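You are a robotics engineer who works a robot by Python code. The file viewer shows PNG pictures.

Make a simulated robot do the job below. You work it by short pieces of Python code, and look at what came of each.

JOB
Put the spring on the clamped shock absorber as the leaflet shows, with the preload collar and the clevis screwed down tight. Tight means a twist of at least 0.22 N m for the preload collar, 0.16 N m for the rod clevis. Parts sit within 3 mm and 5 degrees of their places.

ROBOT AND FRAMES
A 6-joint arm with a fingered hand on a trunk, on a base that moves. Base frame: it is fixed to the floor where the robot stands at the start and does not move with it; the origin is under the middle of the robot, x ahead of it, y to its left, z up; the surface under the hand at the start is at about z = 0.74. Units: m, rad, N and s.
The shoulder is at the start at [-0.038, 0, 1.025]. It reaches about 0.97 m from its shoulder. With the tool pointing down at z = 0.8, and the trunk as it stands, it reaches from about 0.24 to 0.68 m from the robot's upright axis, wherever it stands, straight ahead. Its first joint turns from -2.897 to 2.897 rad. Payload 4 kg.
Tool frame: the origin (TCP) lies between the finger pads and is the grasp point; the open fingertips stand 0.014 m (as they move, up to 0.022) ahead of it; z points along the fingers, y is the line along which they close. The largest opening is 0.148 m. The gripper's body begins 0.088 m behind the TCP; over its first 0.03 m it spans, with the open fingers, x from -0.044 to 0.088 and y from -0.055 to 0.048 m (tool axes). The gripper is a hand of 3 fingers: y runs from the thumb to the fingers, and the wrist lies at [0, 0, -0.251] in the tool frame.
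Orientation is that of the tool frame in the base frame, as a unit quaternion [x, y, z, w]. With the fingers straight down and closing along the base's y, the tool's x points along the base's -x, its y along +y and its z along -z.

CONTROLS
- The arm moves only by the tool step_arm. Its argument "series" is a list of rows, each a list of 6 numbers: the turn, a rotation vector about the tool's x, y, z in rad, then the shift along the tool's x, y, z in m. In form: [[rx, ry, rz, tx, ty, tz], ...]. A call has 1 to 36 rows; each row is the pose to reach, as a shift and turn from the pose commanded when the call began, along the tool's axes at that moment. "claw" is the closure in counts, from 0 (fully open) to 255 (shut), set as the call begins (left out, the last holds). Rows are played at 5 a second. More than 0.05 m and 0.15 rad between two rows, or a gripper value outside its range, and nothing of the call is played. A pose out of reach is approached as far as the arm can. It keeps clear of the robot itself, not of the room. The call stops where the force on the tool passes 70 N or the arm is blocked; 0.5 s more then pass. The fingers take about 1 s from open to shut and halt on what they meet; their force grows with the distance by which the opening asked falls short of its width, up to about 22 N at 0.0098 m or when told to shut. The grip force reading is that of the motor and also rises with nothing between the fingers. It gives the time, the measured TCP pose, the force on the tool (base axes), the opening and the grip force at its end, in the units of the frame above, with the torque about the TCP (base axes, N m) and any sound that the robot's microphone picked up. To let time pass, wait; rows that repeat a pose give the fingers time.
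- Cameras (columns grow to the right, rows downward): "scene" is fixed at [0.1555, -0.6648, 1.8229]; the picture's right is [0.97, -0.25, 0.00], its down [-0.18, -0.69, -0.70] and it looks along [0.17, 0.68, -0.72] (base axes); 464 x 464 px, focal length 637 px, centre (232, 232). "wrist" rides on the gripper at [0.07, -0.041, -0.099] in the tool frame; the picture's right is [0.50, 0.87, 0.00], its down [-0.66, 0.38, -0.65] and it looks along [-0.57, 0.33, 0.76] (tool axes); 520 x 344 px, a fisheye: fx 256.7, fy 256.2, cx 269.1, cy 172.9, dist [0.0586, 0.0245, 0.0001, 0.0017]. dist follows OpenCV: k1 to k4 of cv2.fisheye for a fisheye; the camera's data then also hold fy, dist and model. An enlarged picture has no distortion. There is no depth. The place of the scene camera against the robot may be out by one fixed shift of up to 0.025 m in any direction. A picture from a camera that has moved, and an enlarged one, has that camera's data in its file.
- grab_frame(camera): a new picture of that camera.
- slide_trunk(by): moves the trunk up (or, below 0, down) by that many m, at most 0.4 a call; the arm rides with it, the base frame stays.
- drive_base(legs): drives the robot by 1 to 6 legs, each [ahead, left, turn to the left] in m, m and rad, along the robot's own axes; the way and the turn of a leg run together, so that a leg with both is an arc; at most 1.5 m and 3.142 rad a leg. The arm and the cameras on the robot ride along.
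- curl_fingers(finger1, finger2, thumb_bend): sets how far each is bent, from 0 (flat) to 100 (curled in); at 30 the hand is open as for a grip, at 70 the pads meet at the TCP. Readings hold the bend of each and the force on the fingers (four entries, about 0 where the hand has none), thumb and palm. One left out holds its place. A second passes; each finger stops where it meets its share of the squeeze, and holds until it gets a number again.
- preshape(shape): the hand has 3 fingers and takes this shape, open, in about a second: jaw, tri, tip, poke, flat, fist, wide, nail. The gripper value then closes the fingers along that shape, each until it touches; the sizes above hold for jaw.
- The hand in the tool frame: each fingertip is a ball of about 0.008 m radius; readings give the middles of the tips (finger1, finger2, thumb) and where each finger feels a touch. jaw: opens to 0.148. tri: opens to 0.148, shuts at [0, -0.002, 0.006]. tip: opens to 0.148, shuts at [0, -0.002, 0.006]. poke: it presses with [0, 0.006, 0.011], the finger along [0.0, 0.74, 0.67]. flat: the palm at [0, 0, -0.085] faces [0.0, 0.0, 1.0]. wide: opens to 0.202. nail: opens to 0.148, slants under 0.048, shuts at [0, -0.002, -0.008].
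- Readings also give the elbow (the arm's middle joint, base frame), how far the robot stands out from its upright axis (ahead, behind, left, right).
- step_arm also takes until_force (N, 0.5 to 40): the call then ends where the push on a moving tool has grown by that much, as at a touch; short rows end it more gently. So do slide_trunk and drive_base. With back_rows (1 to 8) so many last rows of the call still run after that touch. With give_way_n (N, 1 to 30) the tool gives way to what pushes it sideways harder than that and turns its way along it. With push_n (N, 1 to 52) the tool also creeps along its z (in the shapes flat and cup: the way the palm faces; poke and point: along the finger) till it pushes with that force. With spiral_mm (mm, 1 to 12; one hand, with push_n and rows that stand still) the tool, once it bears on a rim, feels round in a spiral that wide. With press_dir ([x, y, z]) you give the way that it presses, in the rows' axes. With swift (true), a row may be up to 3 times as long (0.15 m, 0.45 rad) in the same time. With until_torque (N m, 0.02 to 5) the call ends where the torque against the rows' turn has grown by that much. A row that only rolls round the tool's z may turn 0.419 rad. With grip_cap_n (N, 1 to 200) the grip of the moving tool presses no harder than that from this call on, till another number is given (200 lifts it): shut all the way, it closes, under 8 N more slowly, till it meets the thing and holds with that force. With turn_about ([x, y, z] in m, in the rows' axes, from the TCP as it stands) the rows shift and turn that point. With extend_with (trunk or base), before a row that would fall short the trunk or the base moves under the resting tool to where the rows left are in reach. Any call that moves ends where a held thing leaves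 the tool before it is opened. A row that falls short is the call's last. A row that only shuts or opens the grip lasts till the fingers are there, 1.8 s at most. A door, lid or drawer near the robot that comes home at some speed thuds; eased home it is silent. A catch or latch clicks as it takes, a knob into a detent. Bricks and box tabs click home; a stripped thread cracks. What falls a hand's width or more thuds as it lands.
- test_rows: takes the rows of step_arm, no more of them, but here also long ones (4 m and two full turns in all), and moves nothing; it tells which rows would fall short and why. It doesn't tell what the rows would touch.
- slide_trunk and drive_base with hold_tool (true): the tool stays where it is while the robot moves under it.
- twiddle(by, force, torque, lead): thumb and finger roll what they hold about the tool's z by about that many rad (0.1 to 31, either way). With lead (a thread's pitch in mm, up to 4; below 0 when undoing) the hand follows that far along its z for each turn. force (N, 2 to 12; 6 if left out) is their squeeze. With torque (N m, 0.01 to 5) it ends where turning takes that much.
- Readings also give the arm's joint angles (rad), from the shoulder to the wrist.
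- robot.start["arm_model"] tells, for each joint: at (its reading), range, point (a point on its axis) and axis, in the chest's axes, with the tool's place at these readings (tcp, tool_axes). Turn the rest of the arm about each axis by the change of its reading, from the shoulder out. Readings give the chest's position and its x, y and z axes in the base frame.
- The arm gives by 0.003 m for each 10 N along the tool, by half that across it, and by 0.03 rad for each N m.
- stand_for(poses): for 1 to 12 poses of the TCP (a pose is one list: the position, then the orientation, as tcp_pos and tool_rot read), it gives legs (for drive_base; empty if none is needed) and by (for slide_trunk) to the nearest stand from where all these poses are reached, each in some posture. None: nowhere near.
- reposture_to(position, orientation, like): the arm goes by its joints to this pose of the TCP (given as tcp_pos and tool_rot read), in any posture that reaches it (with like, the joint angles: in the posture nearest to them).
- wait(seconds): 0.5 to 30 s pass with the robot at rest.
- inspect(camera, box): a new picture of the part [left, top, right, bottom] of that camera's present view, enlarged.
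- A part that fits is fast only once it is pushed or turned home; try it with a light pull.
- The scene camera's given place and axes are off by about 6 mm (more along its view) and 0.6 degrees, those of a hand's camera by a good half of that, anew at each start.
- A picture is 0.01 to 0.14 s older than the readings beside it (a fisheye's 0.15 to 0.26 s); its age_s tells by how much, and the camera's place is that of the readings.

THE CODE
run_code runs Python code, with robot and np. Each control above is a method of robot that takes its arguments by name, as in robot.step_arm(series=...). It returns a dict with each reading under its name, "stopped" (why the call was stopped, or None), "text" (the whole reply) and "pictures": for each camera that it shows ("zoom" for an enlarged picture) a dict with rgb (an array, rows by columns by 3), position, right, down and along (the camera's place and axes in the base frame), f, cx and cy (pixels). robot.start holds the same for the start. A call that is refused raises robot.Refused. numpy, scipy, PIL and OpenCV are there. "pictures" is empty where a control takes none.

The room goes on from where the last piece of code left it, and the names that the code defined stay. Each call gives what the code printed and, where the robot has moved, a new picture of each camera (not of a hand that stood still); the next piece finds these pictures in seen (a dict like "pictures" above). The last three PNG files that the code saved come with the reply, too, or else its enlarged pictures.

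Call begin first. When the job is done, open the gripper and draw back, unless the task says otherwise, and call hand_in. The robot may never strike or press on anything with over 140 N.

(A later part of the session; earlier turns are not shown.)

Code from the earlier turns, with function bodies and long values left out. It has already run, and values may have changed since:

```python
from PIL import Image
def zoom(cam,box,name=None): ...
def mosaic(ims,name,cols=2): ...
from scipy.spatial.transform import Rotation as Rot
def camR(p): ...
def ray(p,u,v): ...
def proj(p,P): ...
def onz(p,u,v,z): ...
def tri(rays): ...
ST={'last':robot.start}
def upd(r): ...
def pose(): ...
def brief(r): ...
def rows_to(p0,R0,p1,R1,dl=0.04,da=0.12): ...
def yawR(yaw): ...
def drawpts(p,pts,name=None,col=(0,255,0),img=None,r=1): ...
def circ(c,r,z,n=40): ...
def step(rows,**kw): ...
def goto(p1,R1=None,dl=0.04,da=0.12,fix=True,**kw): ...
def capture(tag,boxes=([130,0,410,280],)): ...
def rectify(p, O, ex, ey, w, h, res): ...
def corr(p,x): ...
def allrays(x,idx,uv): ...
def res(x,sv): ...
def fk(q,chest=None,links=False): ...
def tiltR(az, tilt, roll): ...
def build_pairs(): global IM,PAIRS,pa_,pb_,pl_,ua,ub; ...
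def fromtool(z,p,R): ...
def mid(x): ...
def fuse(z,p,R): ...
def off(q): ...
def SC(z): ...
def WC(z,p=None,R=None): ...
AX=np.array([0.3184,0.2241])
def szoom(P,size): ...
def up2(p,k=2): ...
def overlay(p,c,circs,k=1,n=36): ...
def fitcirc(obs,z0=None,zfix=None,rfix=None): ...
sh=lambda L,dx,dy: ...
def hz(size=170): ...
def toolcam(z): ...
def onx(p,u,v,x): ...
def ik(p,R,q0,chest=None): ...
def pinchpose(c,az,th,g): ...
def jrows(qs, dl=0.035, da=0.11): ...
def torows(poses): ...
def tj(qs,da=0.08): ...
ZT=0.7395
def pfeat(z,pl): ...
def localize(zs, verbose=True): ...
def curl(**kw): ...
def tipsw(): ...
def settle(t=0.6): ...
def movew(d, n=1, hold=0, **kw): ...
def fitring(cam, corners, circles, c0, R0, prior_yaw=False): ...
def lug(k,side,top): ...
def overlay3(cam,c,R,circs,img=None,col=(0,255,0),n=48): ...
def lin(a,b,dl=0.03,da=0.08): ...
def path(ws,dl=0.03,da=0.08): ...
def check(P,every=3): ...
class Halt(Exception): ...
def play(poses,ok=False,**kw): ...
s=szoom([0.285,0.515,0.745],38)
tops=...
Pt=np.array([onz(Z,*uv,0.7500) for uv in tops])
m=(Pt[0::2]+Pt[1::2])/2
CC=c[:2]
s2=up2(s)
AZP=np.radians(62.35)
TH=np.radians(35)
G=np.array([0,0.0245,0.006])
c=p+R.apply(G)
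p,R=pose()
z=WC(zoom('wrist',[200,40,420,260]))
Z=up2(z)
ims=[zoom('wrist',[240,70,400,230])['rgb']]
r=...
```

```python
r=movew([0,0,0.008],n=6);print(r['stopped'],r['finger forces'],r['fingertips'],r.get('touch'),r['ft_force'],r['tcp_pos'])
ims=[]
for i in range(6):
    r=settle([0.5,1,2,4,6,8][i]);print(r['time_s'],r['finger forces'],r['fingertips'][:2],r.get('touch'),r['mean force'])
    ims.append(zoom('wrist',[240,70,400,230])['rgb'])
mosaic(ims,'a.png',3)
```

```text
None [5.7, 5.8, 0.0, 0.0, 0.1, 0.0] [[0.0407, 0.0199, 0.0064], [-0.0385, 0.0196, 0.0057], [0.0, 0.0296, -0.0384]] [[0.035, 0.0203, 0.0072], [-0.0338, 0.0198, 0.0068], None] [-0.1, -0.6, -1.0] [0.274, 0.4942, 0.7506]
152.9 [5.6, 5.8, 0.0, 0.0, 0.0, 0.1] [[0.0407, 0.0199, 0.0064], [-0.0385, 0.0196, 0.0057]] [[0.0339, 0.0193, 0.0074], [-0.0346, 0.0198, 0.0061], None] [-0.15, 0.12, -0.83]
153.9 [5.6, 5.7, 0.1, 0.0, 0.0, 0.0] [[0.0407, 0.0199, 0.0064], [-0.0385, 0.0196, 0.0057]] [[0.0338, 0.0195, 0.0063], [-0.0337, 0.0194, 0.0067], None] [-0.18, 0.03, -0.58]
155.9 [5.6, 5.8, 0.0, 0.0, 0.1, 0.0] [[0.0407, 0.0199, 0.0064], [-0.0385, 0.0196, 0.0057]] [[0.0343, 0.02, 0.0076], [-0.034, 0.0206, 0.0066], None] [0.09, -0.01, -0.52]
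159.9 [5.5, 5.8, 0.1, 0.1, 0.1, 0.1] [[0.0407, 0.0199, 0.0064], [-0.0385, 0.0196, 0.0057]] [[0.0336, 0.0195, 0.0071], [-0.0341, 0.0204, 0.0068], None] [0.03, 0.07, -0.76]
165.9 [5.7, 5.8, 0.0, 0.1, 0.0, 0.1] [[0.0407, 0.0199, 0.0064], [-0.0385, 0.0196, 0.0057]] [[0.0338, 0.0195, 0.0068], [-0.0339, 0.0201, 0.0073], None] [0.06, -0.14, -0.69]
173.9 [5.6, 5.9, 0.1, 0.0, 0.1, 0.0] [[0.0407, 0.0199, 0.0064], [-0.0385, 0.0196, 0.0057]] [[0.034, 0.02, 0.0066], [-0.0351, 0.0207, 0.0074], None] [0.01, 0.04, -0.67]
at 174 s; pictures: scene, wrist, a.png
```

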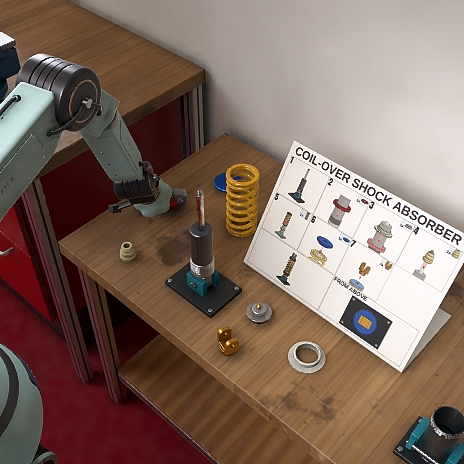

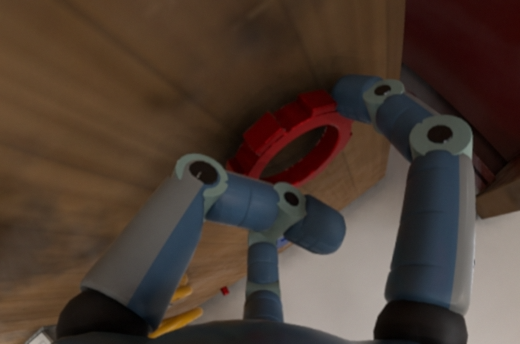

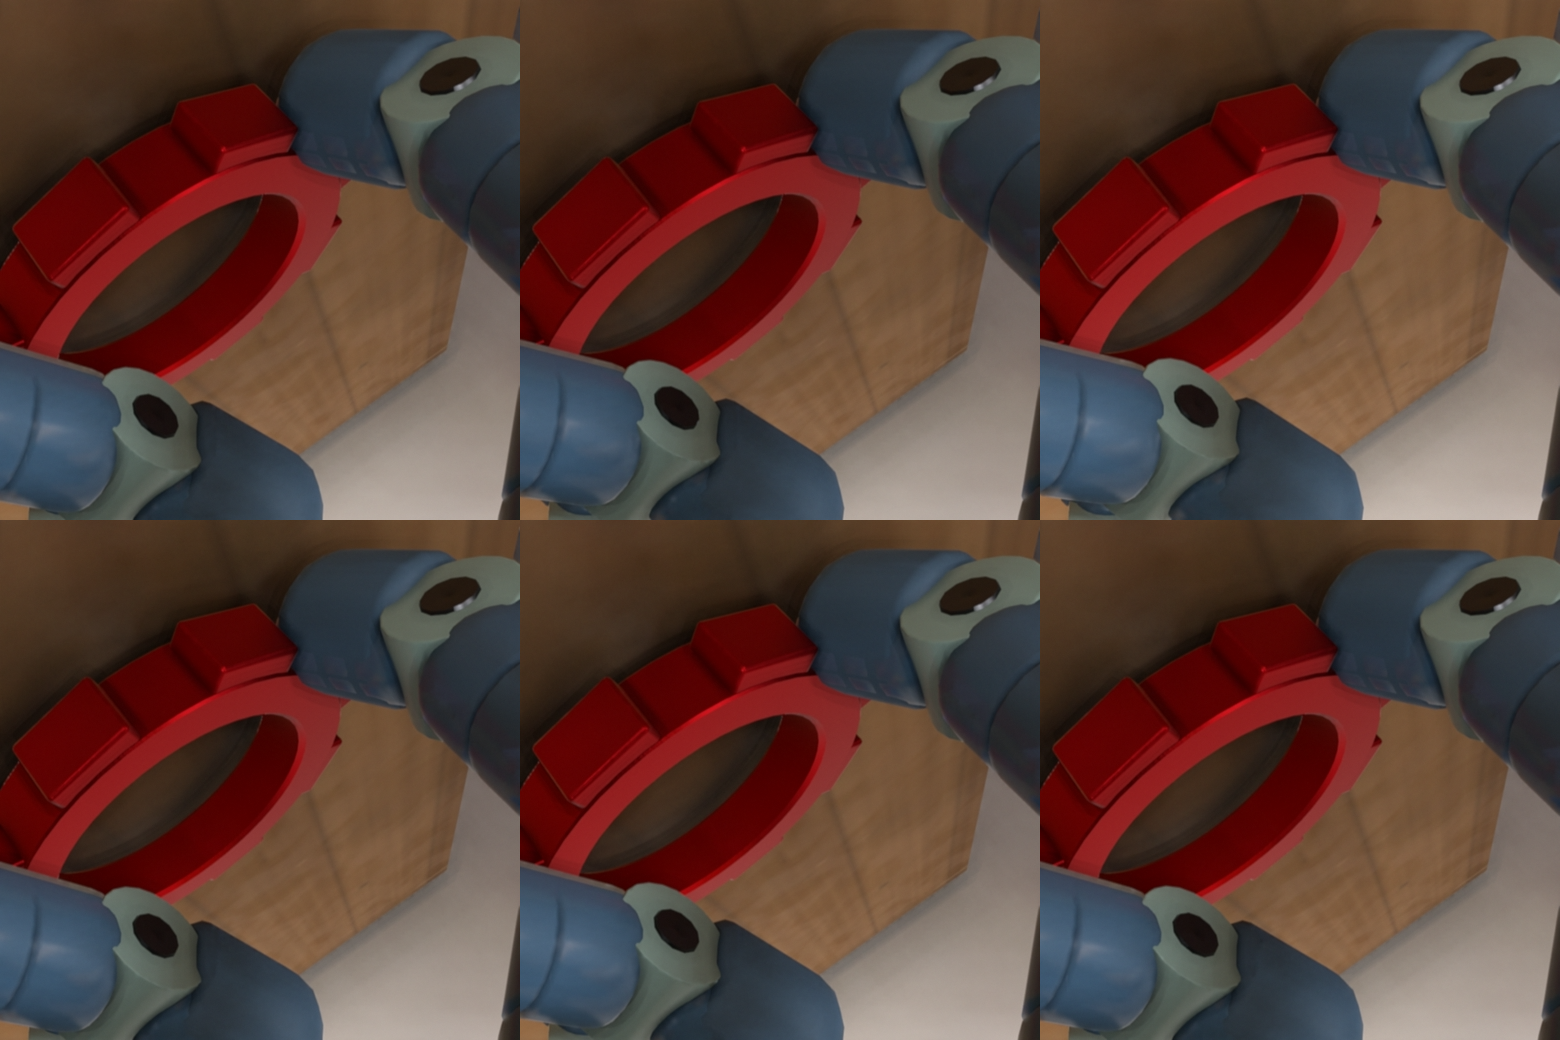

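```python
def rowsw(ds):
    p0,R0=pose(); return [list(map(float,np.r_[0,0,0,R0.inv().apply(d)])) for d in ds]
ims=[]
for k in range(3):
    ds=[[0,0,0.018],[0,0,0.018],[0,0,0],[0,0,0],[0,0,0.018],[0,0,0.018],[0,0,0.002],[-0.02,0,0.002],[-0.02,0,0.002],[0,0,0.002],[0,0.02,0.002],[0,0.02,0.002],[0,0,0.002],[0,0,0]]
    r=step(rowsw(np.array(ds,float)));print(r['stopped']);st=r['stopped']
    r=settle();print(r['time_s'],r['finger forces'],r['fingertips'][:2],r.get('touch'),r['mean force'],r['tcp_pos'])
    ims.append(zoom('wrist',[240,70,400,230])['rgb'])
    if st: break
mosaic(ims,'a.png',3)
```

```text
None
177.8 [5.6, 5.8, 0.0, 0.0, 0.0, 0.1] [[0.0407, 0.0199, 0.0064], [-0.0385, 0.0196, 0.0057]] [[0.0338, 0.0197, 0.0066], [-0.0339, 0.0203, 0.0075], None] [0.12, -0.13, -0.61] [0.2743, 0.4947, 0.7514]
None
181.6 [5.6, 5.8, 0.0, 0.0, 0.0, 0.1] [[0.0407, 0.0199, 0.0064], [-0.0385, 0.0196, 0.0057]] [[0.0347, 0.0201, 0.0066], [-0.034, 0.0204, 0.0075], None] [-0.07, -0.26, -0.78] [0.2749, 0.4938, 0.75]
None
185.4 [5.7, 5.7, 0.0, 0.0, 0.0, 0.1] [[0.0407, 0.0199, 0.0064], [-0.0385, 0.0196, 0.0057]] [[0.0344, 0.0198, 0.0079], [-0.0339, 0.0206, 0.0074], None] [-0.11, -0.22, -0.49] [0.2753, 0.4942, 0.7498]
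at 185 s; pictures: scene, wrist, a.png
```

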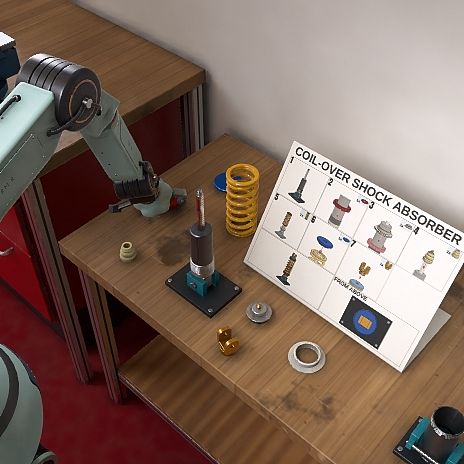

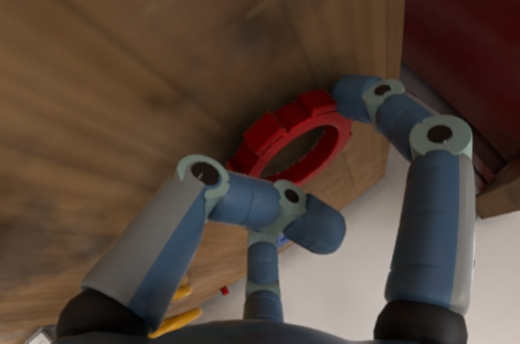

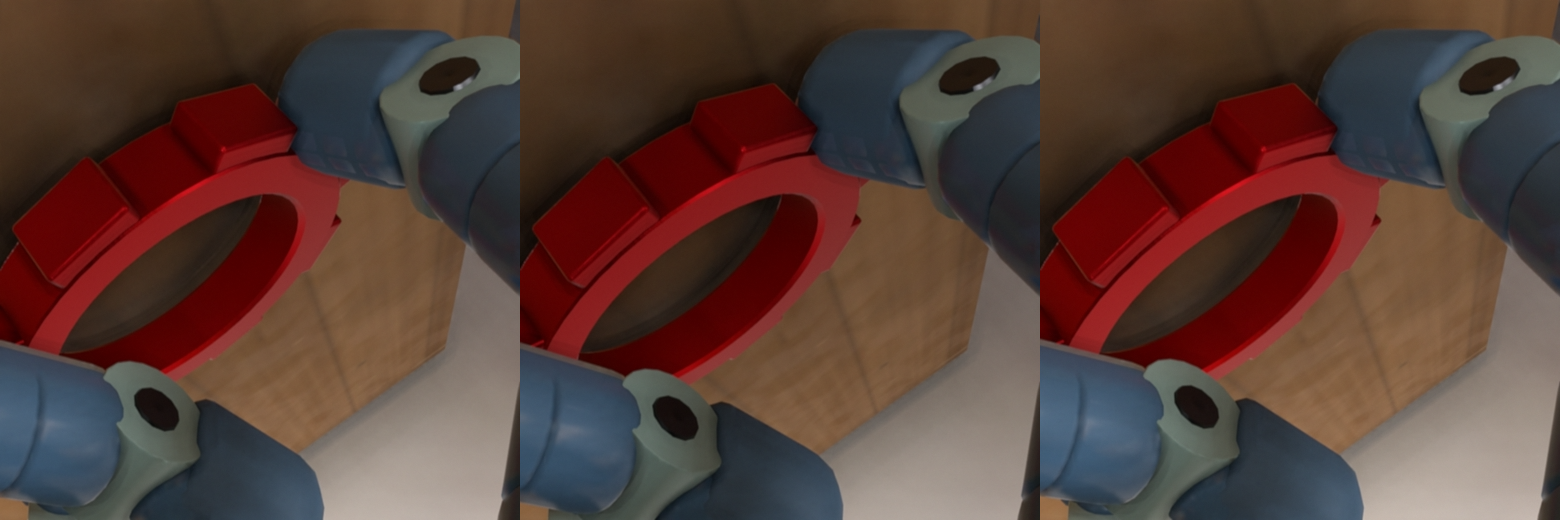

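```python
GC=np.array([0.0005,0.0175,0.008])
r=play(path([pinchpose([0.287,0.505,0.775],np.radians(86),TH,GC)],dl=0.005,da=0.03));r=settle();brief(r);print(r['finger forces'],r['fingertips'],r['touch'])
z=WC(zoom('wrist',[200,40,420,260]));Z=up2(z);Image.fromarray(Z['rgb']).save('a.png')
```

```text
{'time_s': 189.2, 'stopped': None, 'tcp_pos': [0.2855, 0.4862, 0.7718], 'tool_rot': [0.033, 0.953, 0.301, 0.01], 'ft_force': [0.2, -0.2, -0.4], 'ft_torque': [-0.01, -0.03, -0.02], 'grip_width': 0.0461, 'grasp_force': 5.3, 'joint angles': [-0.098, 1.084, 0.0, 1.48, -1.625, -0.408, 0.951]}
[5.5, 5.8, 0.0, 0.1, 0.1, 0.1] [[0.0407, 0.0199, 0.0064], [-0.0385, 0.0196, 0.0057], [0.0, 0.0296, -0.0384]] [[0.0335, 0.0201, 0.0069], [-0.034, 0.0201, 0.007], None]
at 189 s; pictures: scene, wrist, a.png
```

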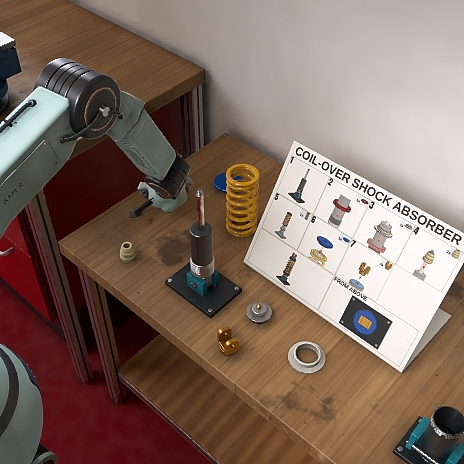

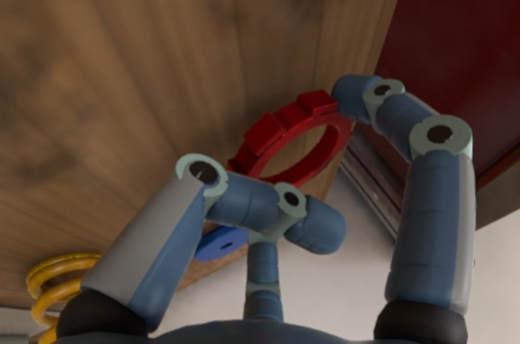

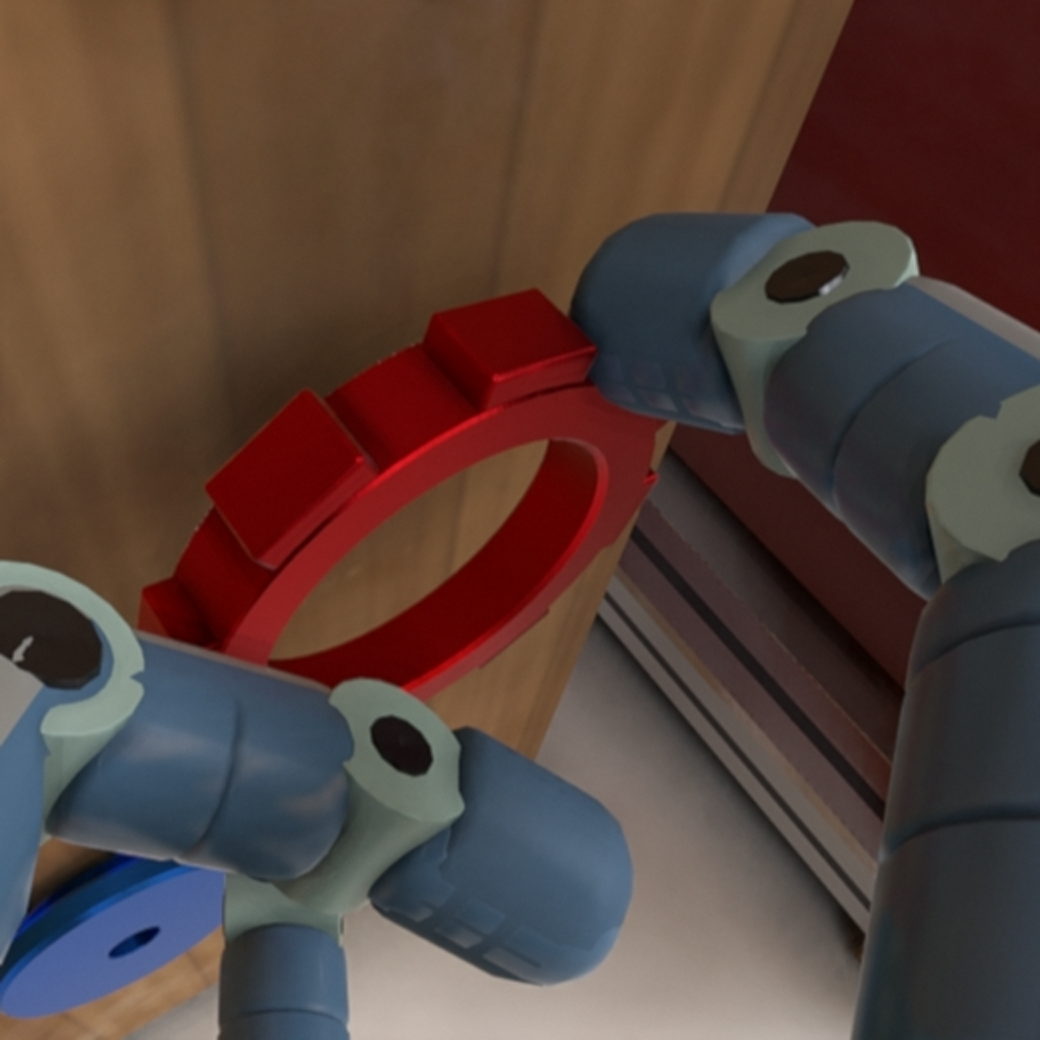

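```python
def lug(k,side,top):
    return Rot.from_euler('z',k*np.pi/4).apply([0.037,side*0.0072,0.0053*top])
p,R=pose();c=p+R.apply(GC)
R0=Rot.from_euler('z',np.radians(86-180-22.5))
cor=[((206,488),lug(0,1,-1)),((307,389),lug(0,-1,-1)),((257,560),lug(0,1,1)),((364,457),lug(0,-1,1)),((434,315),lug(-1,1,-1)),((535,289),lug(-1,-1,-1)),((495,379),lug(-1,1,1)),((596,348),lug(-1,-1,1)),((143,589),lug(1,-1,-1))]
cir=[(0.0259,0.006,[(272,655),(330,572),(430,486),(520,445),(580,439),(607,480),(575,555),(490,642),(420,685)]),(0.0338,0.006,[(228,645),(290,562),(400,462),(500,408),(590,385)]),(0.0254,-0.005,[(290,660),(400,612),(480,548),(540,465)])]
cR,RR,res_=fitring(Z,cor,cir,c,R0);print(cR,RR.apply([0,0,1]),res_)
GC=R.inv().apply(cR-p);NC=R.inv().apply(RR.apply([0,0,1]));RC_t=R.inv()*RR;print(GC,NC,np.degrees(np.arcsin(NC[1])))
d=np.array(r['fingertips'][2])-GC;print('thumb to axis',np.linalg.norm(np.cross(d,NC)),'above',d@NC)
Image.fromarray(overlay3(Z,cR,RR,[(0.0259,0.006),(0.0338,0.006),(0.0254,-0.005)])).save('a.png')
```

```text
[0.2865 0.5054 0.7744] [-0.0058  0.0335  0.9994] [-1.5 -2.2 -0.9 -1.8 -0.3 -0.6  0.6  2.  -3.1 -2.5 -0.4 -2.3 -1.2  0.9  1.9  0.9  1.4 -2.4 -1.4 -0.7 -3.4 -1.2 -2.  -1.6 -3.8 -3.9  0.1 -0.6  0.2 -3.  -0.1
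  2.3 -0.   4.3  3.   0.6 -0.  -0.  -0. ]
[0.0003 0.0172 0.0089] [ 0.0089  0.601  -0.7992] 36.94477389005395
thumb to axis 0.01857146142774269 above 0.04526395519752059
at 189 s; pictures: a.png
```

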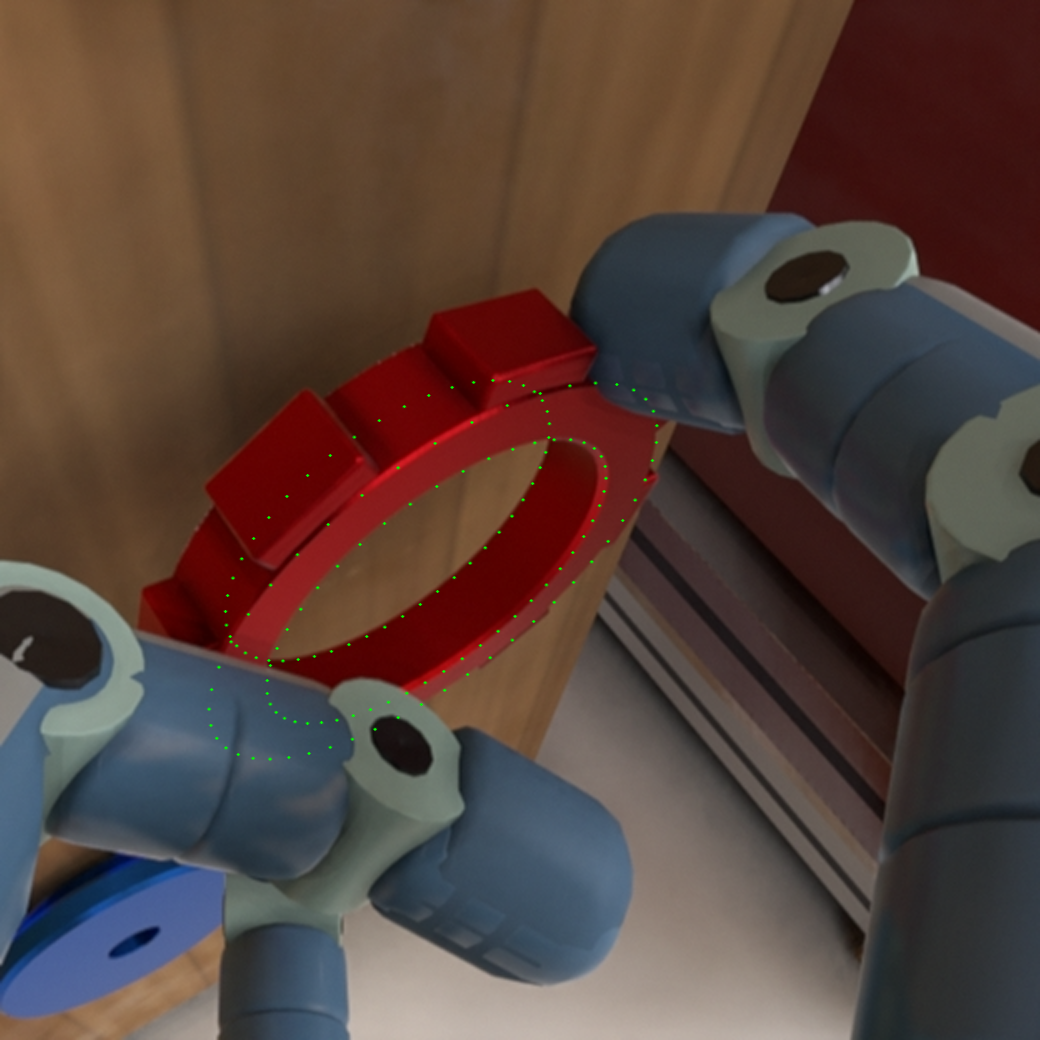

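```python
AZ=np.radians(86);TH=np.radians(37)
def grip(): 
    r=ST['last'];print(r['time_s'],r['tcp_pos'],'F',r['finger forces'][:2],r['finger forces'][4:],r['fingertips'],r.get('touch'),r.get('mean force',r['ft_force']))
r=play(path([pinchpose([0.29,0.50,0.87],AZ,TH,GC)],dl=0.008,da=0.01));grip()
assert min(r['finger forces'][:2])>4.5
r=play(path([pinchpose([0.30,0.47,1.05],AZ,TH,GC)],dl=0.01));grip()
assert min(r['finger forces'][:2])>4.5
r=play(path([pinchpose([AX[0],AX[1]-0.006,1.05],AZ,TH,GC)],dl=0.01));r=settle();grip()
def ringview(name='a.png',box=[180,20,440,280]):
    z=WC(zoom('wrist',box));Z=up2(z);p,R=pose()
    im=overlay3(Z,p+R.apply(GC),R*RC_t,[(0.0259,0.006),(0.0338,0.006)])
    overlay3(Z,np.r_[AX,0],Rot.identity(),[(0.004,1.0235),(0.007,1.014),(0.0226,0.923),(0.0245,0.837)],img=im,col=(255,255,0))
    Image.fromarray(im).save(name);return Z
ringview()
p,R=pose();s=up2(szoom(p+R.apply(GC),110));Image.fromarray(overlay3(s,p+R.apply(GC),R*RC_t,[(0.0259,0.006),(0.0338,0.006)])).save('b.png')
```

```text
192.0 [0.2896, 0.4814, 0.8659] F [5.6, 5.7] [0.0, 0.0] [[0.0407, 0.0199, 0.0064], [-0.0385, 0.0196, 0.0057], [0.0, 0.0296, -0.0384]] [[0.0334, 0.0201, 0.0067], [-0.0335, 0.0202, 0.0076], None] [0.5, 0.3, -1.7]
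196.2 [0.2974, 0.4516, 1.0488] F [5.6, 5.7] [0.0, 0.0] [[0.0407, 0.0199, 0.0064], [-0.0385, 0.0196, 0.0057], [0.0, 0.0296, -0.0384]] [[0.0338, 0.0197, 0.0068], [-0.0339, 0.0198, 0.0068], None] [0.5, 0.3, -0.5]
202.4 [0.3202, 0.1981, 1.0434] F [5.6, 5.7] [0.0, 0.0] [[0.0407, 0.0199, 0.0064], [-0.0385, 0.0196, 0.0057], [0.0, 0.0296, -0.0384]] [[0.0345, 0.0195, 0.0072], [-0.0336, 0.0205, 0.0053], None] [-0.13, 0.12, -0.65]
at 202 s; pictures: scene, wrist, a.png, b.png
```

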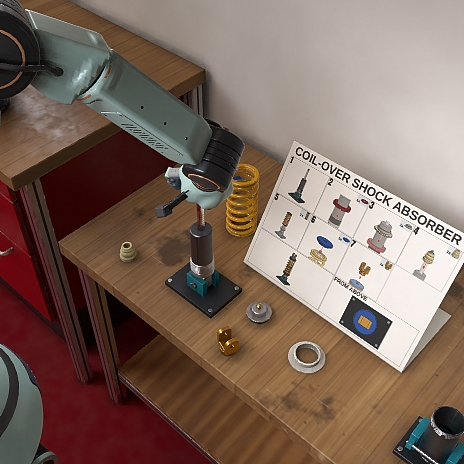

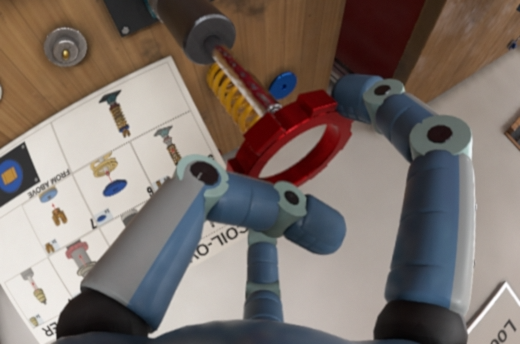

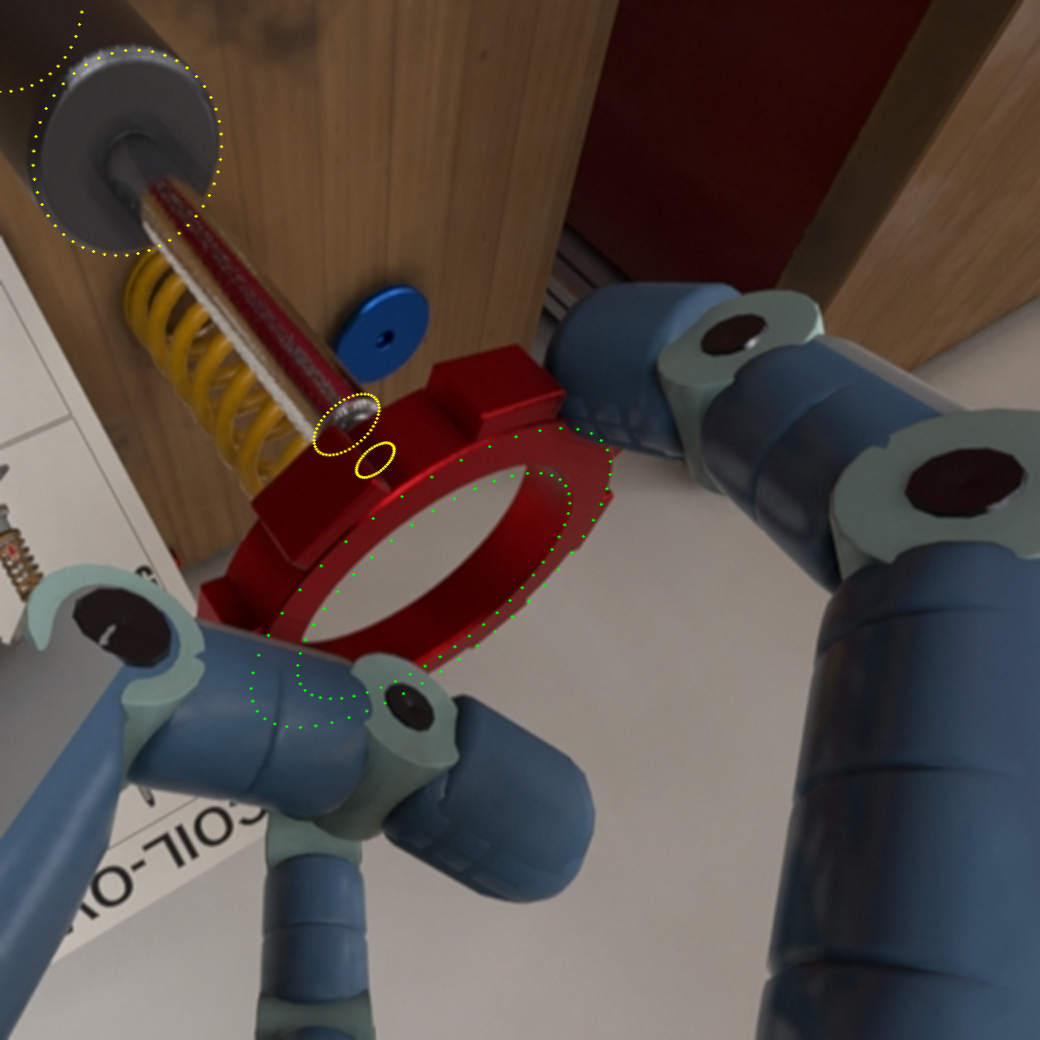

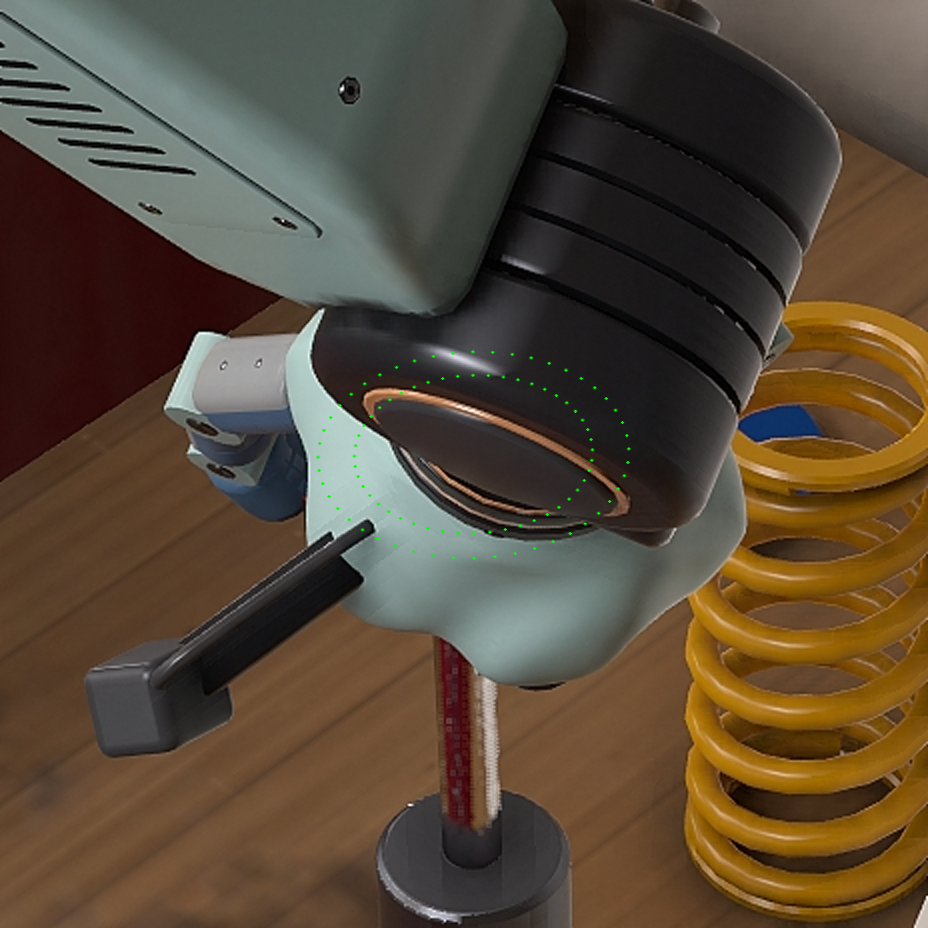

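```python
r=play(path([pinchpose([AX[0],AX[1]-0.006,0.94],AZ,np.radians(38),GC)],dl=0.005),until_force=3.0);r=settle();grip()
p,R=pose();print(p+R.apply(GC))
Z=ringview()
```

```text
207.9 [0.3152, 0.1996, 0.9356] F [5.7, 5.8] [0.0, 0.0] [[0.0407, 0.0199, 0.0064], [-0.0385, 0.0196, 0.0057], [0.0, 0.0296, -0.0384]] [[0.0337, 0.0205, 0.0067], [-0.034, 0.0196, 0.006], None] [0.21, 0.17, -0.47]
[0.3162 0.2187 0.9391]
at 208 s; pictures: scene, wrist, a.png
```

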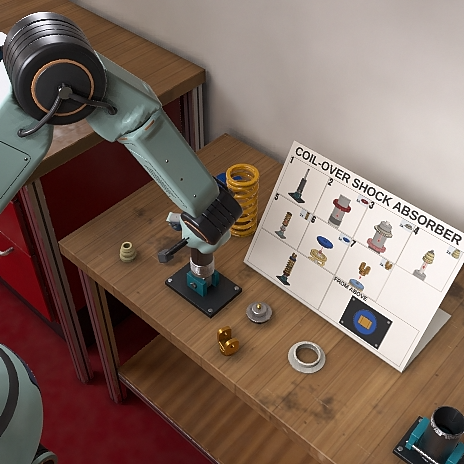

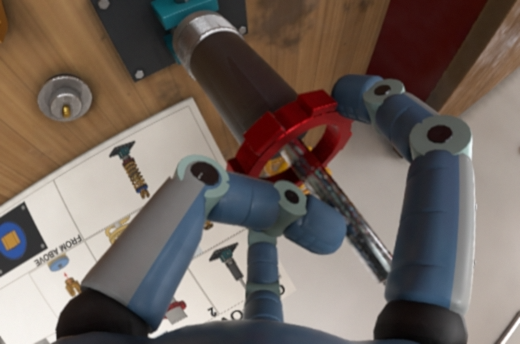

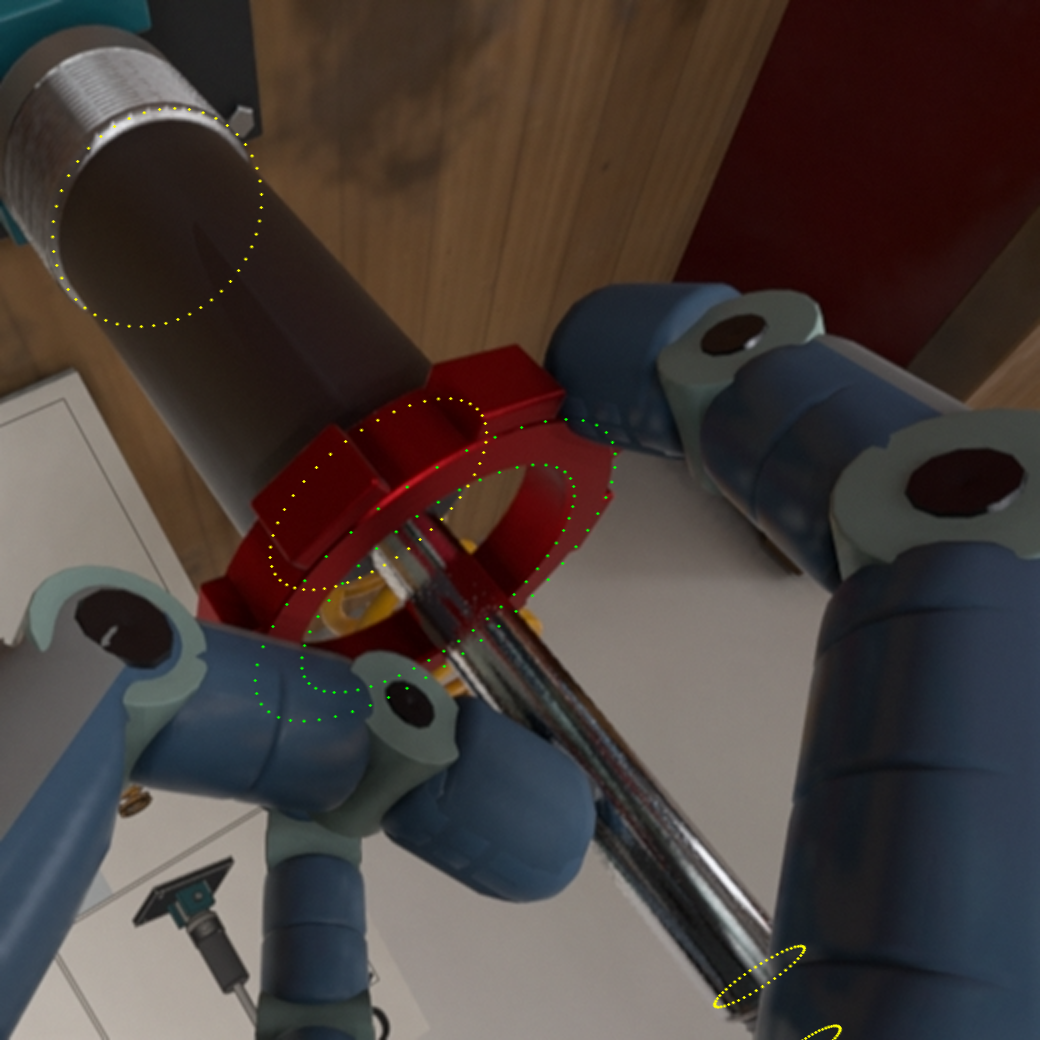

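```python
p,R=pose();c=p+R.apply(GC)
r=movew([AX[0]-c[0],AX[1]-0.0005-c[1],0],n=3);r=settle();grip();p,R=pose();print(p+R.apply(GC))
r=movew([0,0,0.891-(p+R.apply(GC))[2]],n=24,until_force=2.5);print(r['stopped']);r=settle();grip();p,R=pose();print(p+R.apply(GC),tipsw())
Z=ringview()
```

```text
209.5 [0.3171, 0.2018, 0.9373] F [5.7, 5.6] [0.0, 0.0] [[0.0407, 0.0199, 0.0064], [-0.0385, 0.0196, 0.0057], [0.0, 0.0296, -0.0384]] [[0.034, 0.0193, 0.0071], [-0.034, 0.0204, 0.0062], None] [0.03, 0.29, -0.56]
[0.3181 0.2209 0.9408]
None
215.4 [0.3171, 0.2025, 0.8874] F [5.7, 5.7] [1.1, 0.0] [[0.0407, 0.0199, 0.0064], [-0.0385, 0.0196, 0.0057], [-0.0011, 0.0288, -0.0374]] [[0.0338, 0.0201, 0.0075], [-0.0343, 0.0196, 0.0075], [0.0002, 0.0204, -0.0287]] [0.21, -1.23, -0.36]
[0.3181 0.2216 0.8909] [[0.2778 0.2249 0.8944]
 [0.3568 0.2188 0.8951]
 [0.318  0.2022 0.9346]]
at 215 s; pictures: scene, wrist, a.png
```

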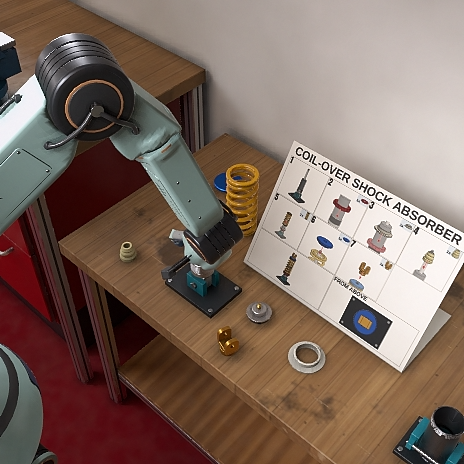

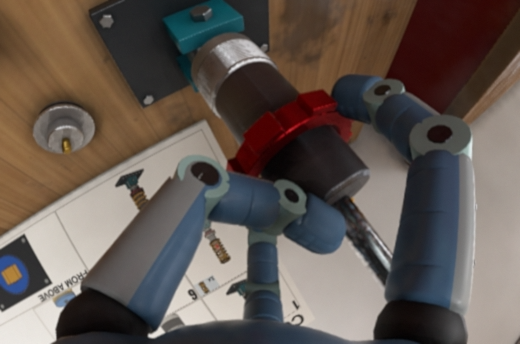

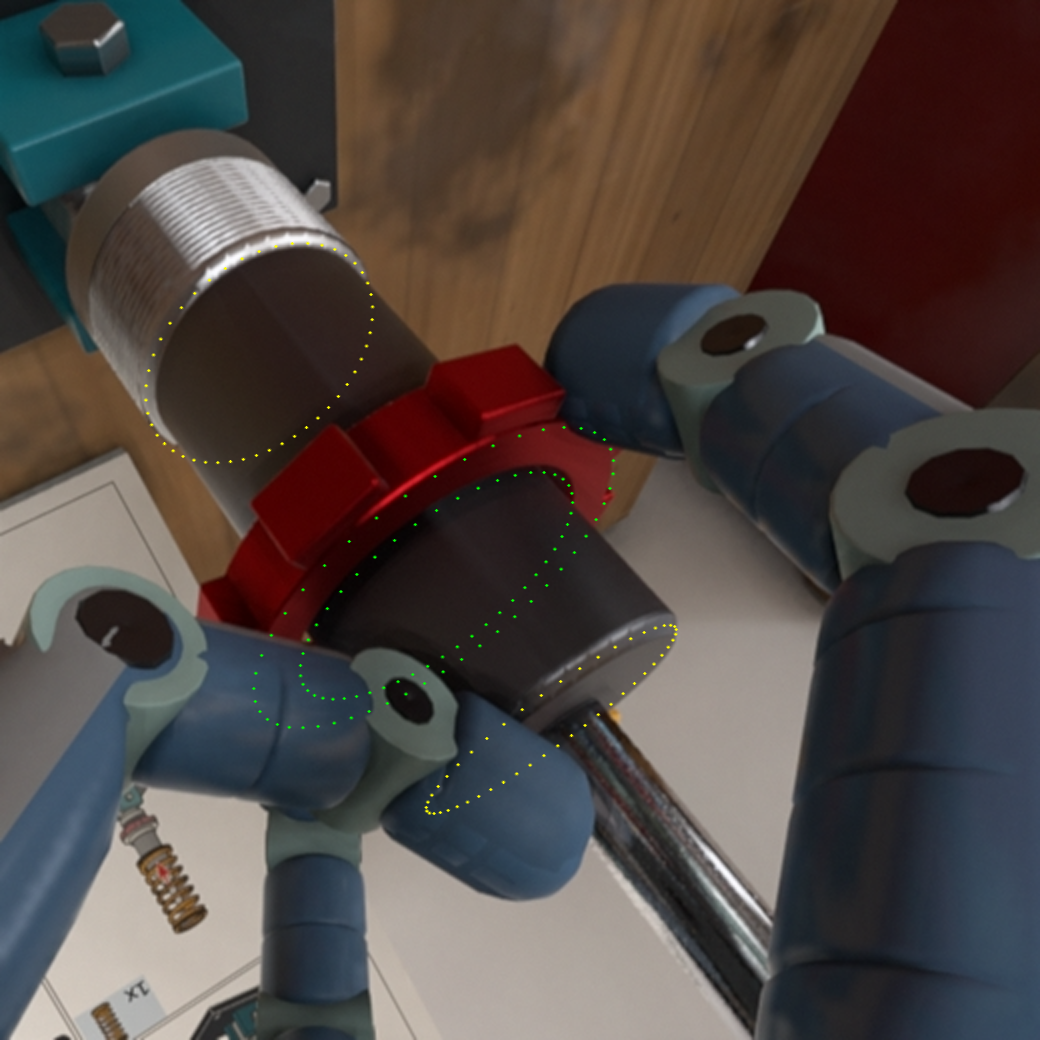

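```python
r=movew([0.0002,0.0018,0.0015],n=2);r=settle();grip()
r=upd(robot.curl_fingers(finger1=45,finger2=45));print(r['text'])
r=settle();r=curl(finger1=38,finger2=38)
back=np.array([-np.cos(AZ),-np.sin(AZ),0])
r=movew(back*0.015+[0,0,0.005],n=3);r=movew(back*0.06+[0,0,0.02],n=5);r=settle();grip()
z=WC(zoom('wrist',[170,0,370,200]));Image.fromarray(up2(z)['rgb']).save('a.png')
```

```text
216.8 [0.3187, 0.204, 0.8894] F [5.6, 5.7] [2.5, 0.0] [[0.0407, 0.0199, 0.0064], [-0.0385, 0.0196, 0.0057], [0.0, 0.0311, -0.0378]] [[0.0344, 0.0201, 0.0062], [-0.0338, 0.0207, 0.007], [-0.0002, 0.018, -0.0286]] [-0.28, -2.3, 0.07]
time_s: 218.1
tcp_pos: [0.3182, 0.2052, 0.8894]
tool_rot: [0.033, 0.945, 0.325, 0.012]
ft_force: [0.1, 0.2, -0.3]
mean force: [-0.24, -1.17, 0.49]
ft_torque: [0.0, -0.02, -0.01]
grip_width: 0.0548
grasp_force: 0.0
shape: fingers
bend: [46.0, 45.0, 100.0]
finger forces: [0.0, 0.0, 0.1, 0.0, 0.0, 0.0]
fingertips: [[0.0467, 0.0238, 0.0076], [-0.0479, 0.0252, 0.0062], [0.0002, 0.0262, -0.0447]]
joint angles: [0.45, 0.7, 0.0, 1.986, -1.784, -0.695, 0.599]
elbow: [0.1454, 0.0331, 1.3918]
trunk travel left (down, up): [-0.304, 0.013]
robot x, y, heading: [-0.1235, -0.0181, 0.629]
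stands out: [0.558, 0.26, 0.333, 0.26]
chest position: [-0.1618, -0.0455, 1.1595]
chest axes: [[0.8041, 0.5873, -0.0923], [-0.5898, 0.8076, 0.0001], [0.0746, 0.0544, 0.9957]]
bend [38.0, 38.0, 96.0] tips [[0.0583, 0.0338, 0.0061], [-0.058, 0.0341, 0.0072], [0.0003, 0.0211, -0.038]] F [0.0, 0.1, 0.1, 0.0, 1.9, 0.0] None [('touch', [None, None, [-0.0001, 0.0187, -0.0277]])]
223.1 [0.3122, 0.1317, 0.9146] F [0.0, 0.1] [0.0, 0.1] [[0.0583, 0.0338, 0.0061], [-0.058, 0.0341, 0.0072], [-0.0007, 0.0218, -0.0433]] None [0.02, -0.08, 0.06]
at 223 s; pictures: scene, wrist, a.png
```

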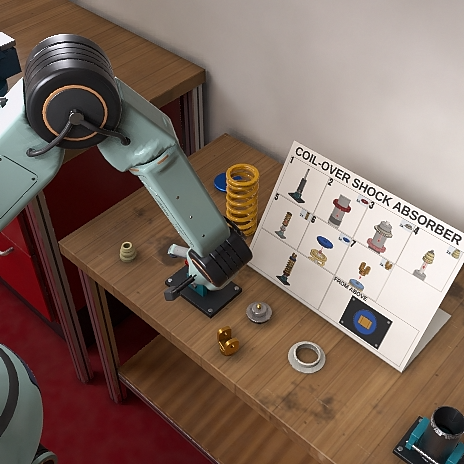

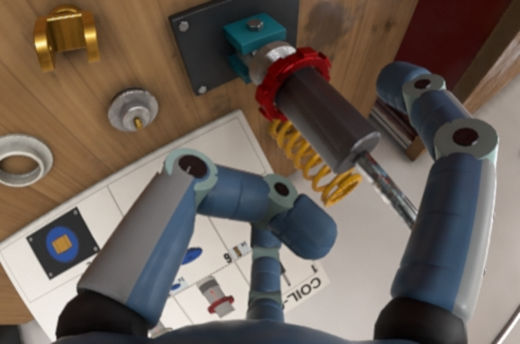

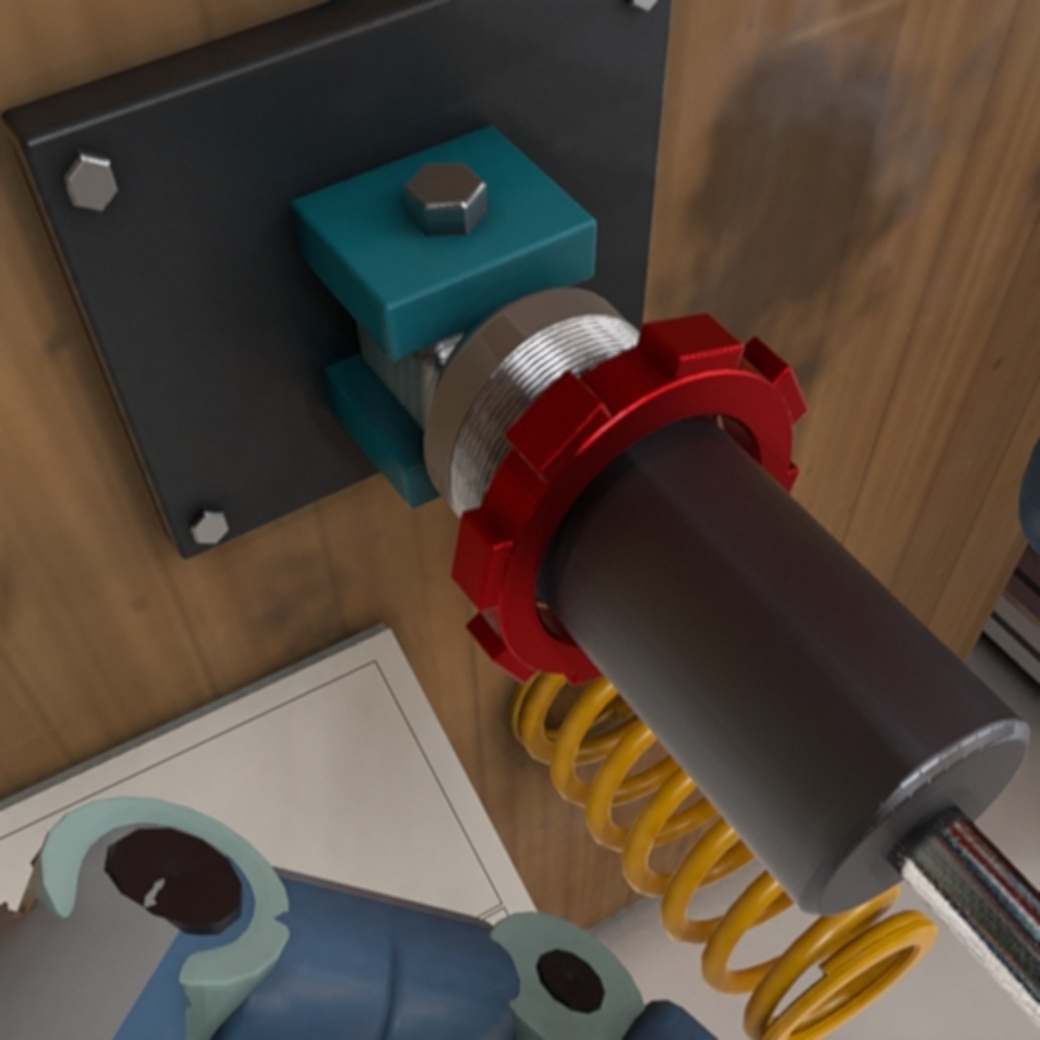

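```python
Z=up2(z)
R0=Rot.from_euler('z',np.radians(86-180-22.5))
cor=[((507,434),lug(0,1,-1)),((568,372),lug(0,-1,-1)),((540,470),lug(0,1,1)),((604,407),lug(0,-1,1)),((643,324),lug(-1,1,-1)),((708,313),lug(-1,-1,-1)),((677,355),lug(-1,1,1)),((743,343),lug(-1,-1,1)),((464,511),lug(1,-1,-1)),((452,572),lug(1,1,-1)),((494,545),lug(1,-1,1)),((480,608),lug(1,1,1)),((757,337),lug(-2,1,-1)),((789,365),lug(-2,1,1)),((806,408),lug(-2,-1,1)),((467,627),lug(2,-1,-1))]
cir=[(0.0338,0.006,[(500,610),(530,520),(590,440),(680,380),(760,378),(793,440)])]
cR,RR,res_=fitring(Z,cor,cir,np.r_[AX,0.843],R0);print(cR,RR.apply([0,0,1]),np.degrees(RR.as_euler('zyx')),res_)
r=curl(thumb_bend=45);r=settle();grip()
```

```text
[0.3179 0.225  0.8401] [-0.0018  0.0004  1.    ] [-115.519    -0.1015   -0.023 ] [-1.6 -1.  -0.7 -4.4 -0.9  0.3 -0.8 -2.9 -1.2 -0.8 -1.8 -0.3  2.   3.5  0.7  3.6  0.2 -2.1  0.5  1.7  1.6  1.1  1.8  2.2 -4.2 -2.5  0.3  2.   0.9  2.  -0.2
 -4.4 -1.8  1.5 -0.7 -1.1  1.2  0.2 -0.  -0.   0. ]
bend [38.0, 38.0, 60.0] tips [[0.0583, 0.0338, 0.0061], [-0.058, 0.0341, 0.0072], [0.0005, -0.0212, 0.0019]] F [0.1, 0.1, 0.0, 0.0, 0.1, 0.1] None []
225.0 [0.3122, 0.1317, 0.9146] F [0.1, 0.1] [0.1, 0.0] [[0.0583, 0.0338, 0.0061], [-0.058, 0.0341, 0.0072], [0.0003, -0.0546, 0.0056]] None [-0.31, -0.04, 0.47]
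at 225 s; pictures: scene, wrist
```

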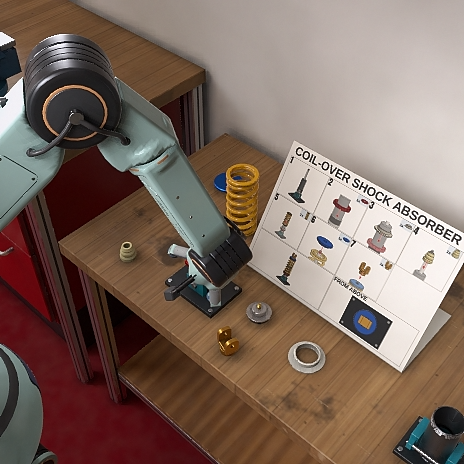

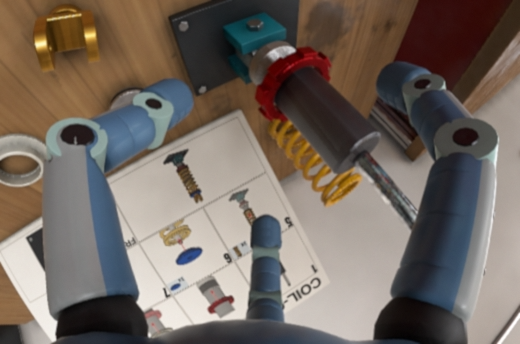

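```python
for uv in [(293,205),(492,127)]: 
    b=onz(Z,*uv,0.7495);print('clamp foot',b,np.hypot(*(b[:2]-AX)))
    o,d=ray(Z,*((386,305) if uv[0]<300 else (596,222))); k=((b-o)[:2]@d[:2])/(d[:2]@d[:2]);print(' top',o+k*d)
G=np.array([0,0.0245,0.006]);TH=np.radians(37)
def PP(az,z,g=None): return pinchpose([*AX,z],np.radians(az),TH,G if g is None else g)
def arc(a0,a1,z0,z1=None,da=6,g=None):
    n=int(np.ceil(abs(a1-a0)/da)); z1=z0 if z1 is None else z1
    return [PP(a0+(a1-a0)*(i+1)/n,z0+(z1-z0)*(i+1)/n,g) for i in range(n)]
r=curl(finger1=40,finger2=40,thumb_bend=38)
P=path([PP(87,0.84,G+[0,0.04,0.03]),PP(87,0.84)],dl=0.008)
check(P+arc(87,132,0.84)+arc(132,-48,0.84),4)
```

```text
clamp foot [0.3116 0.1928 0.7495] 0.03204722330199674
 top [0.3112 0.193  0.7879]
clamp foot [0.2848 0.2321 0.7495] 0.03456441402404648
 top [0.2848 0.2321 0.7891]
bend [40.0, 40.0, 39.0] tips [[0.0551, 0.0322, 0.0059], [-0.0543, 0.0321, 0.0059], [0.0006, -0.0667, 0.0065]] F [0.0, 0.0, 0.1, 0.0, 0.1, 0.1] None []
0 [0.312 0.133 0.907] [ 0.61  0.65  2.04 -1.9  -0.76  0.57] 0.0 arm-rod 0.177
4 [0.313 0.14  0.876] [ 0.59  0.72  2.02 -1.84 -0.73  0.5 ] 0.0 arm-rod 0.169
8 [0.314 0.148 0.845] [ 0.57  0.8   1.99 -1.79 -0.71  0.44] 0.0 arm-rod 0.161
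12 [0.315 0.165 0.83 ] [ 0.52  0.84  1.96 -1.74 -0.69  0.43] 0.0 arm-rod 0.143
16 [0.317 0.194 0.83 ] [ 0.46  0.84  1.94 -1.7  -0.68  0.45] 0.0 arm-rod 0.115
20 [0.324 0.202 0.83 ] [ 0.46  0.9   1.75 -2.07 -0.8   0.58] 0.0 arm-rod 0.107
24 [0.332 0.205 0.83 ] [ 0.43  1.    1.48 -2.4  -1.03  0.6 ] 0.0 arm-rod 0.107
28 [0.328 0.203 0.83 ] [ 0.45  0.94  1.63 -2.24 -0.9   0.6 ] 0.0 arm-rod 0.107
32 [0.318 0.201 0.83 ] [ 0.45  0.85  1.91 -1.77 -0.69  0.49] 0.0 arm-rod 0.107
36 [0.309 0.203 0.83 ] [ 0.38  0.79  2.13 -1.09 -0.6   0.23] 0.0 arm-rod 0.107
40 [0.301 0.209 0.83 ] [ 0.23  0.76  2.26 -0.37 -0.63  0.05] 0.0 arm-rod 0.107
44 [0.296 0.217 0.83 ] [ 0.03  0.76  2.27  0.29 -0.63 -0.  ] 0.0 arm-rod 0.107
48 [0.295 0.227 0.83 ] [-0.13  0.78  2.15  1.01 -0.58 -0.18] 0.0 arm-rod 0.107
52 [0.298 0.236 0.83 ] [-0.2   0.84  1.93  1.73 -0.66 -0.47] 0.0 arm-rod 0.107
55 [0.303 0.241 0.83 ] [-0.21  0.9   1.73  2.13 -0.81 -0.6 ] 0.0 arm-rod 0.107
at 226 s; pictures: scene, wrist
```

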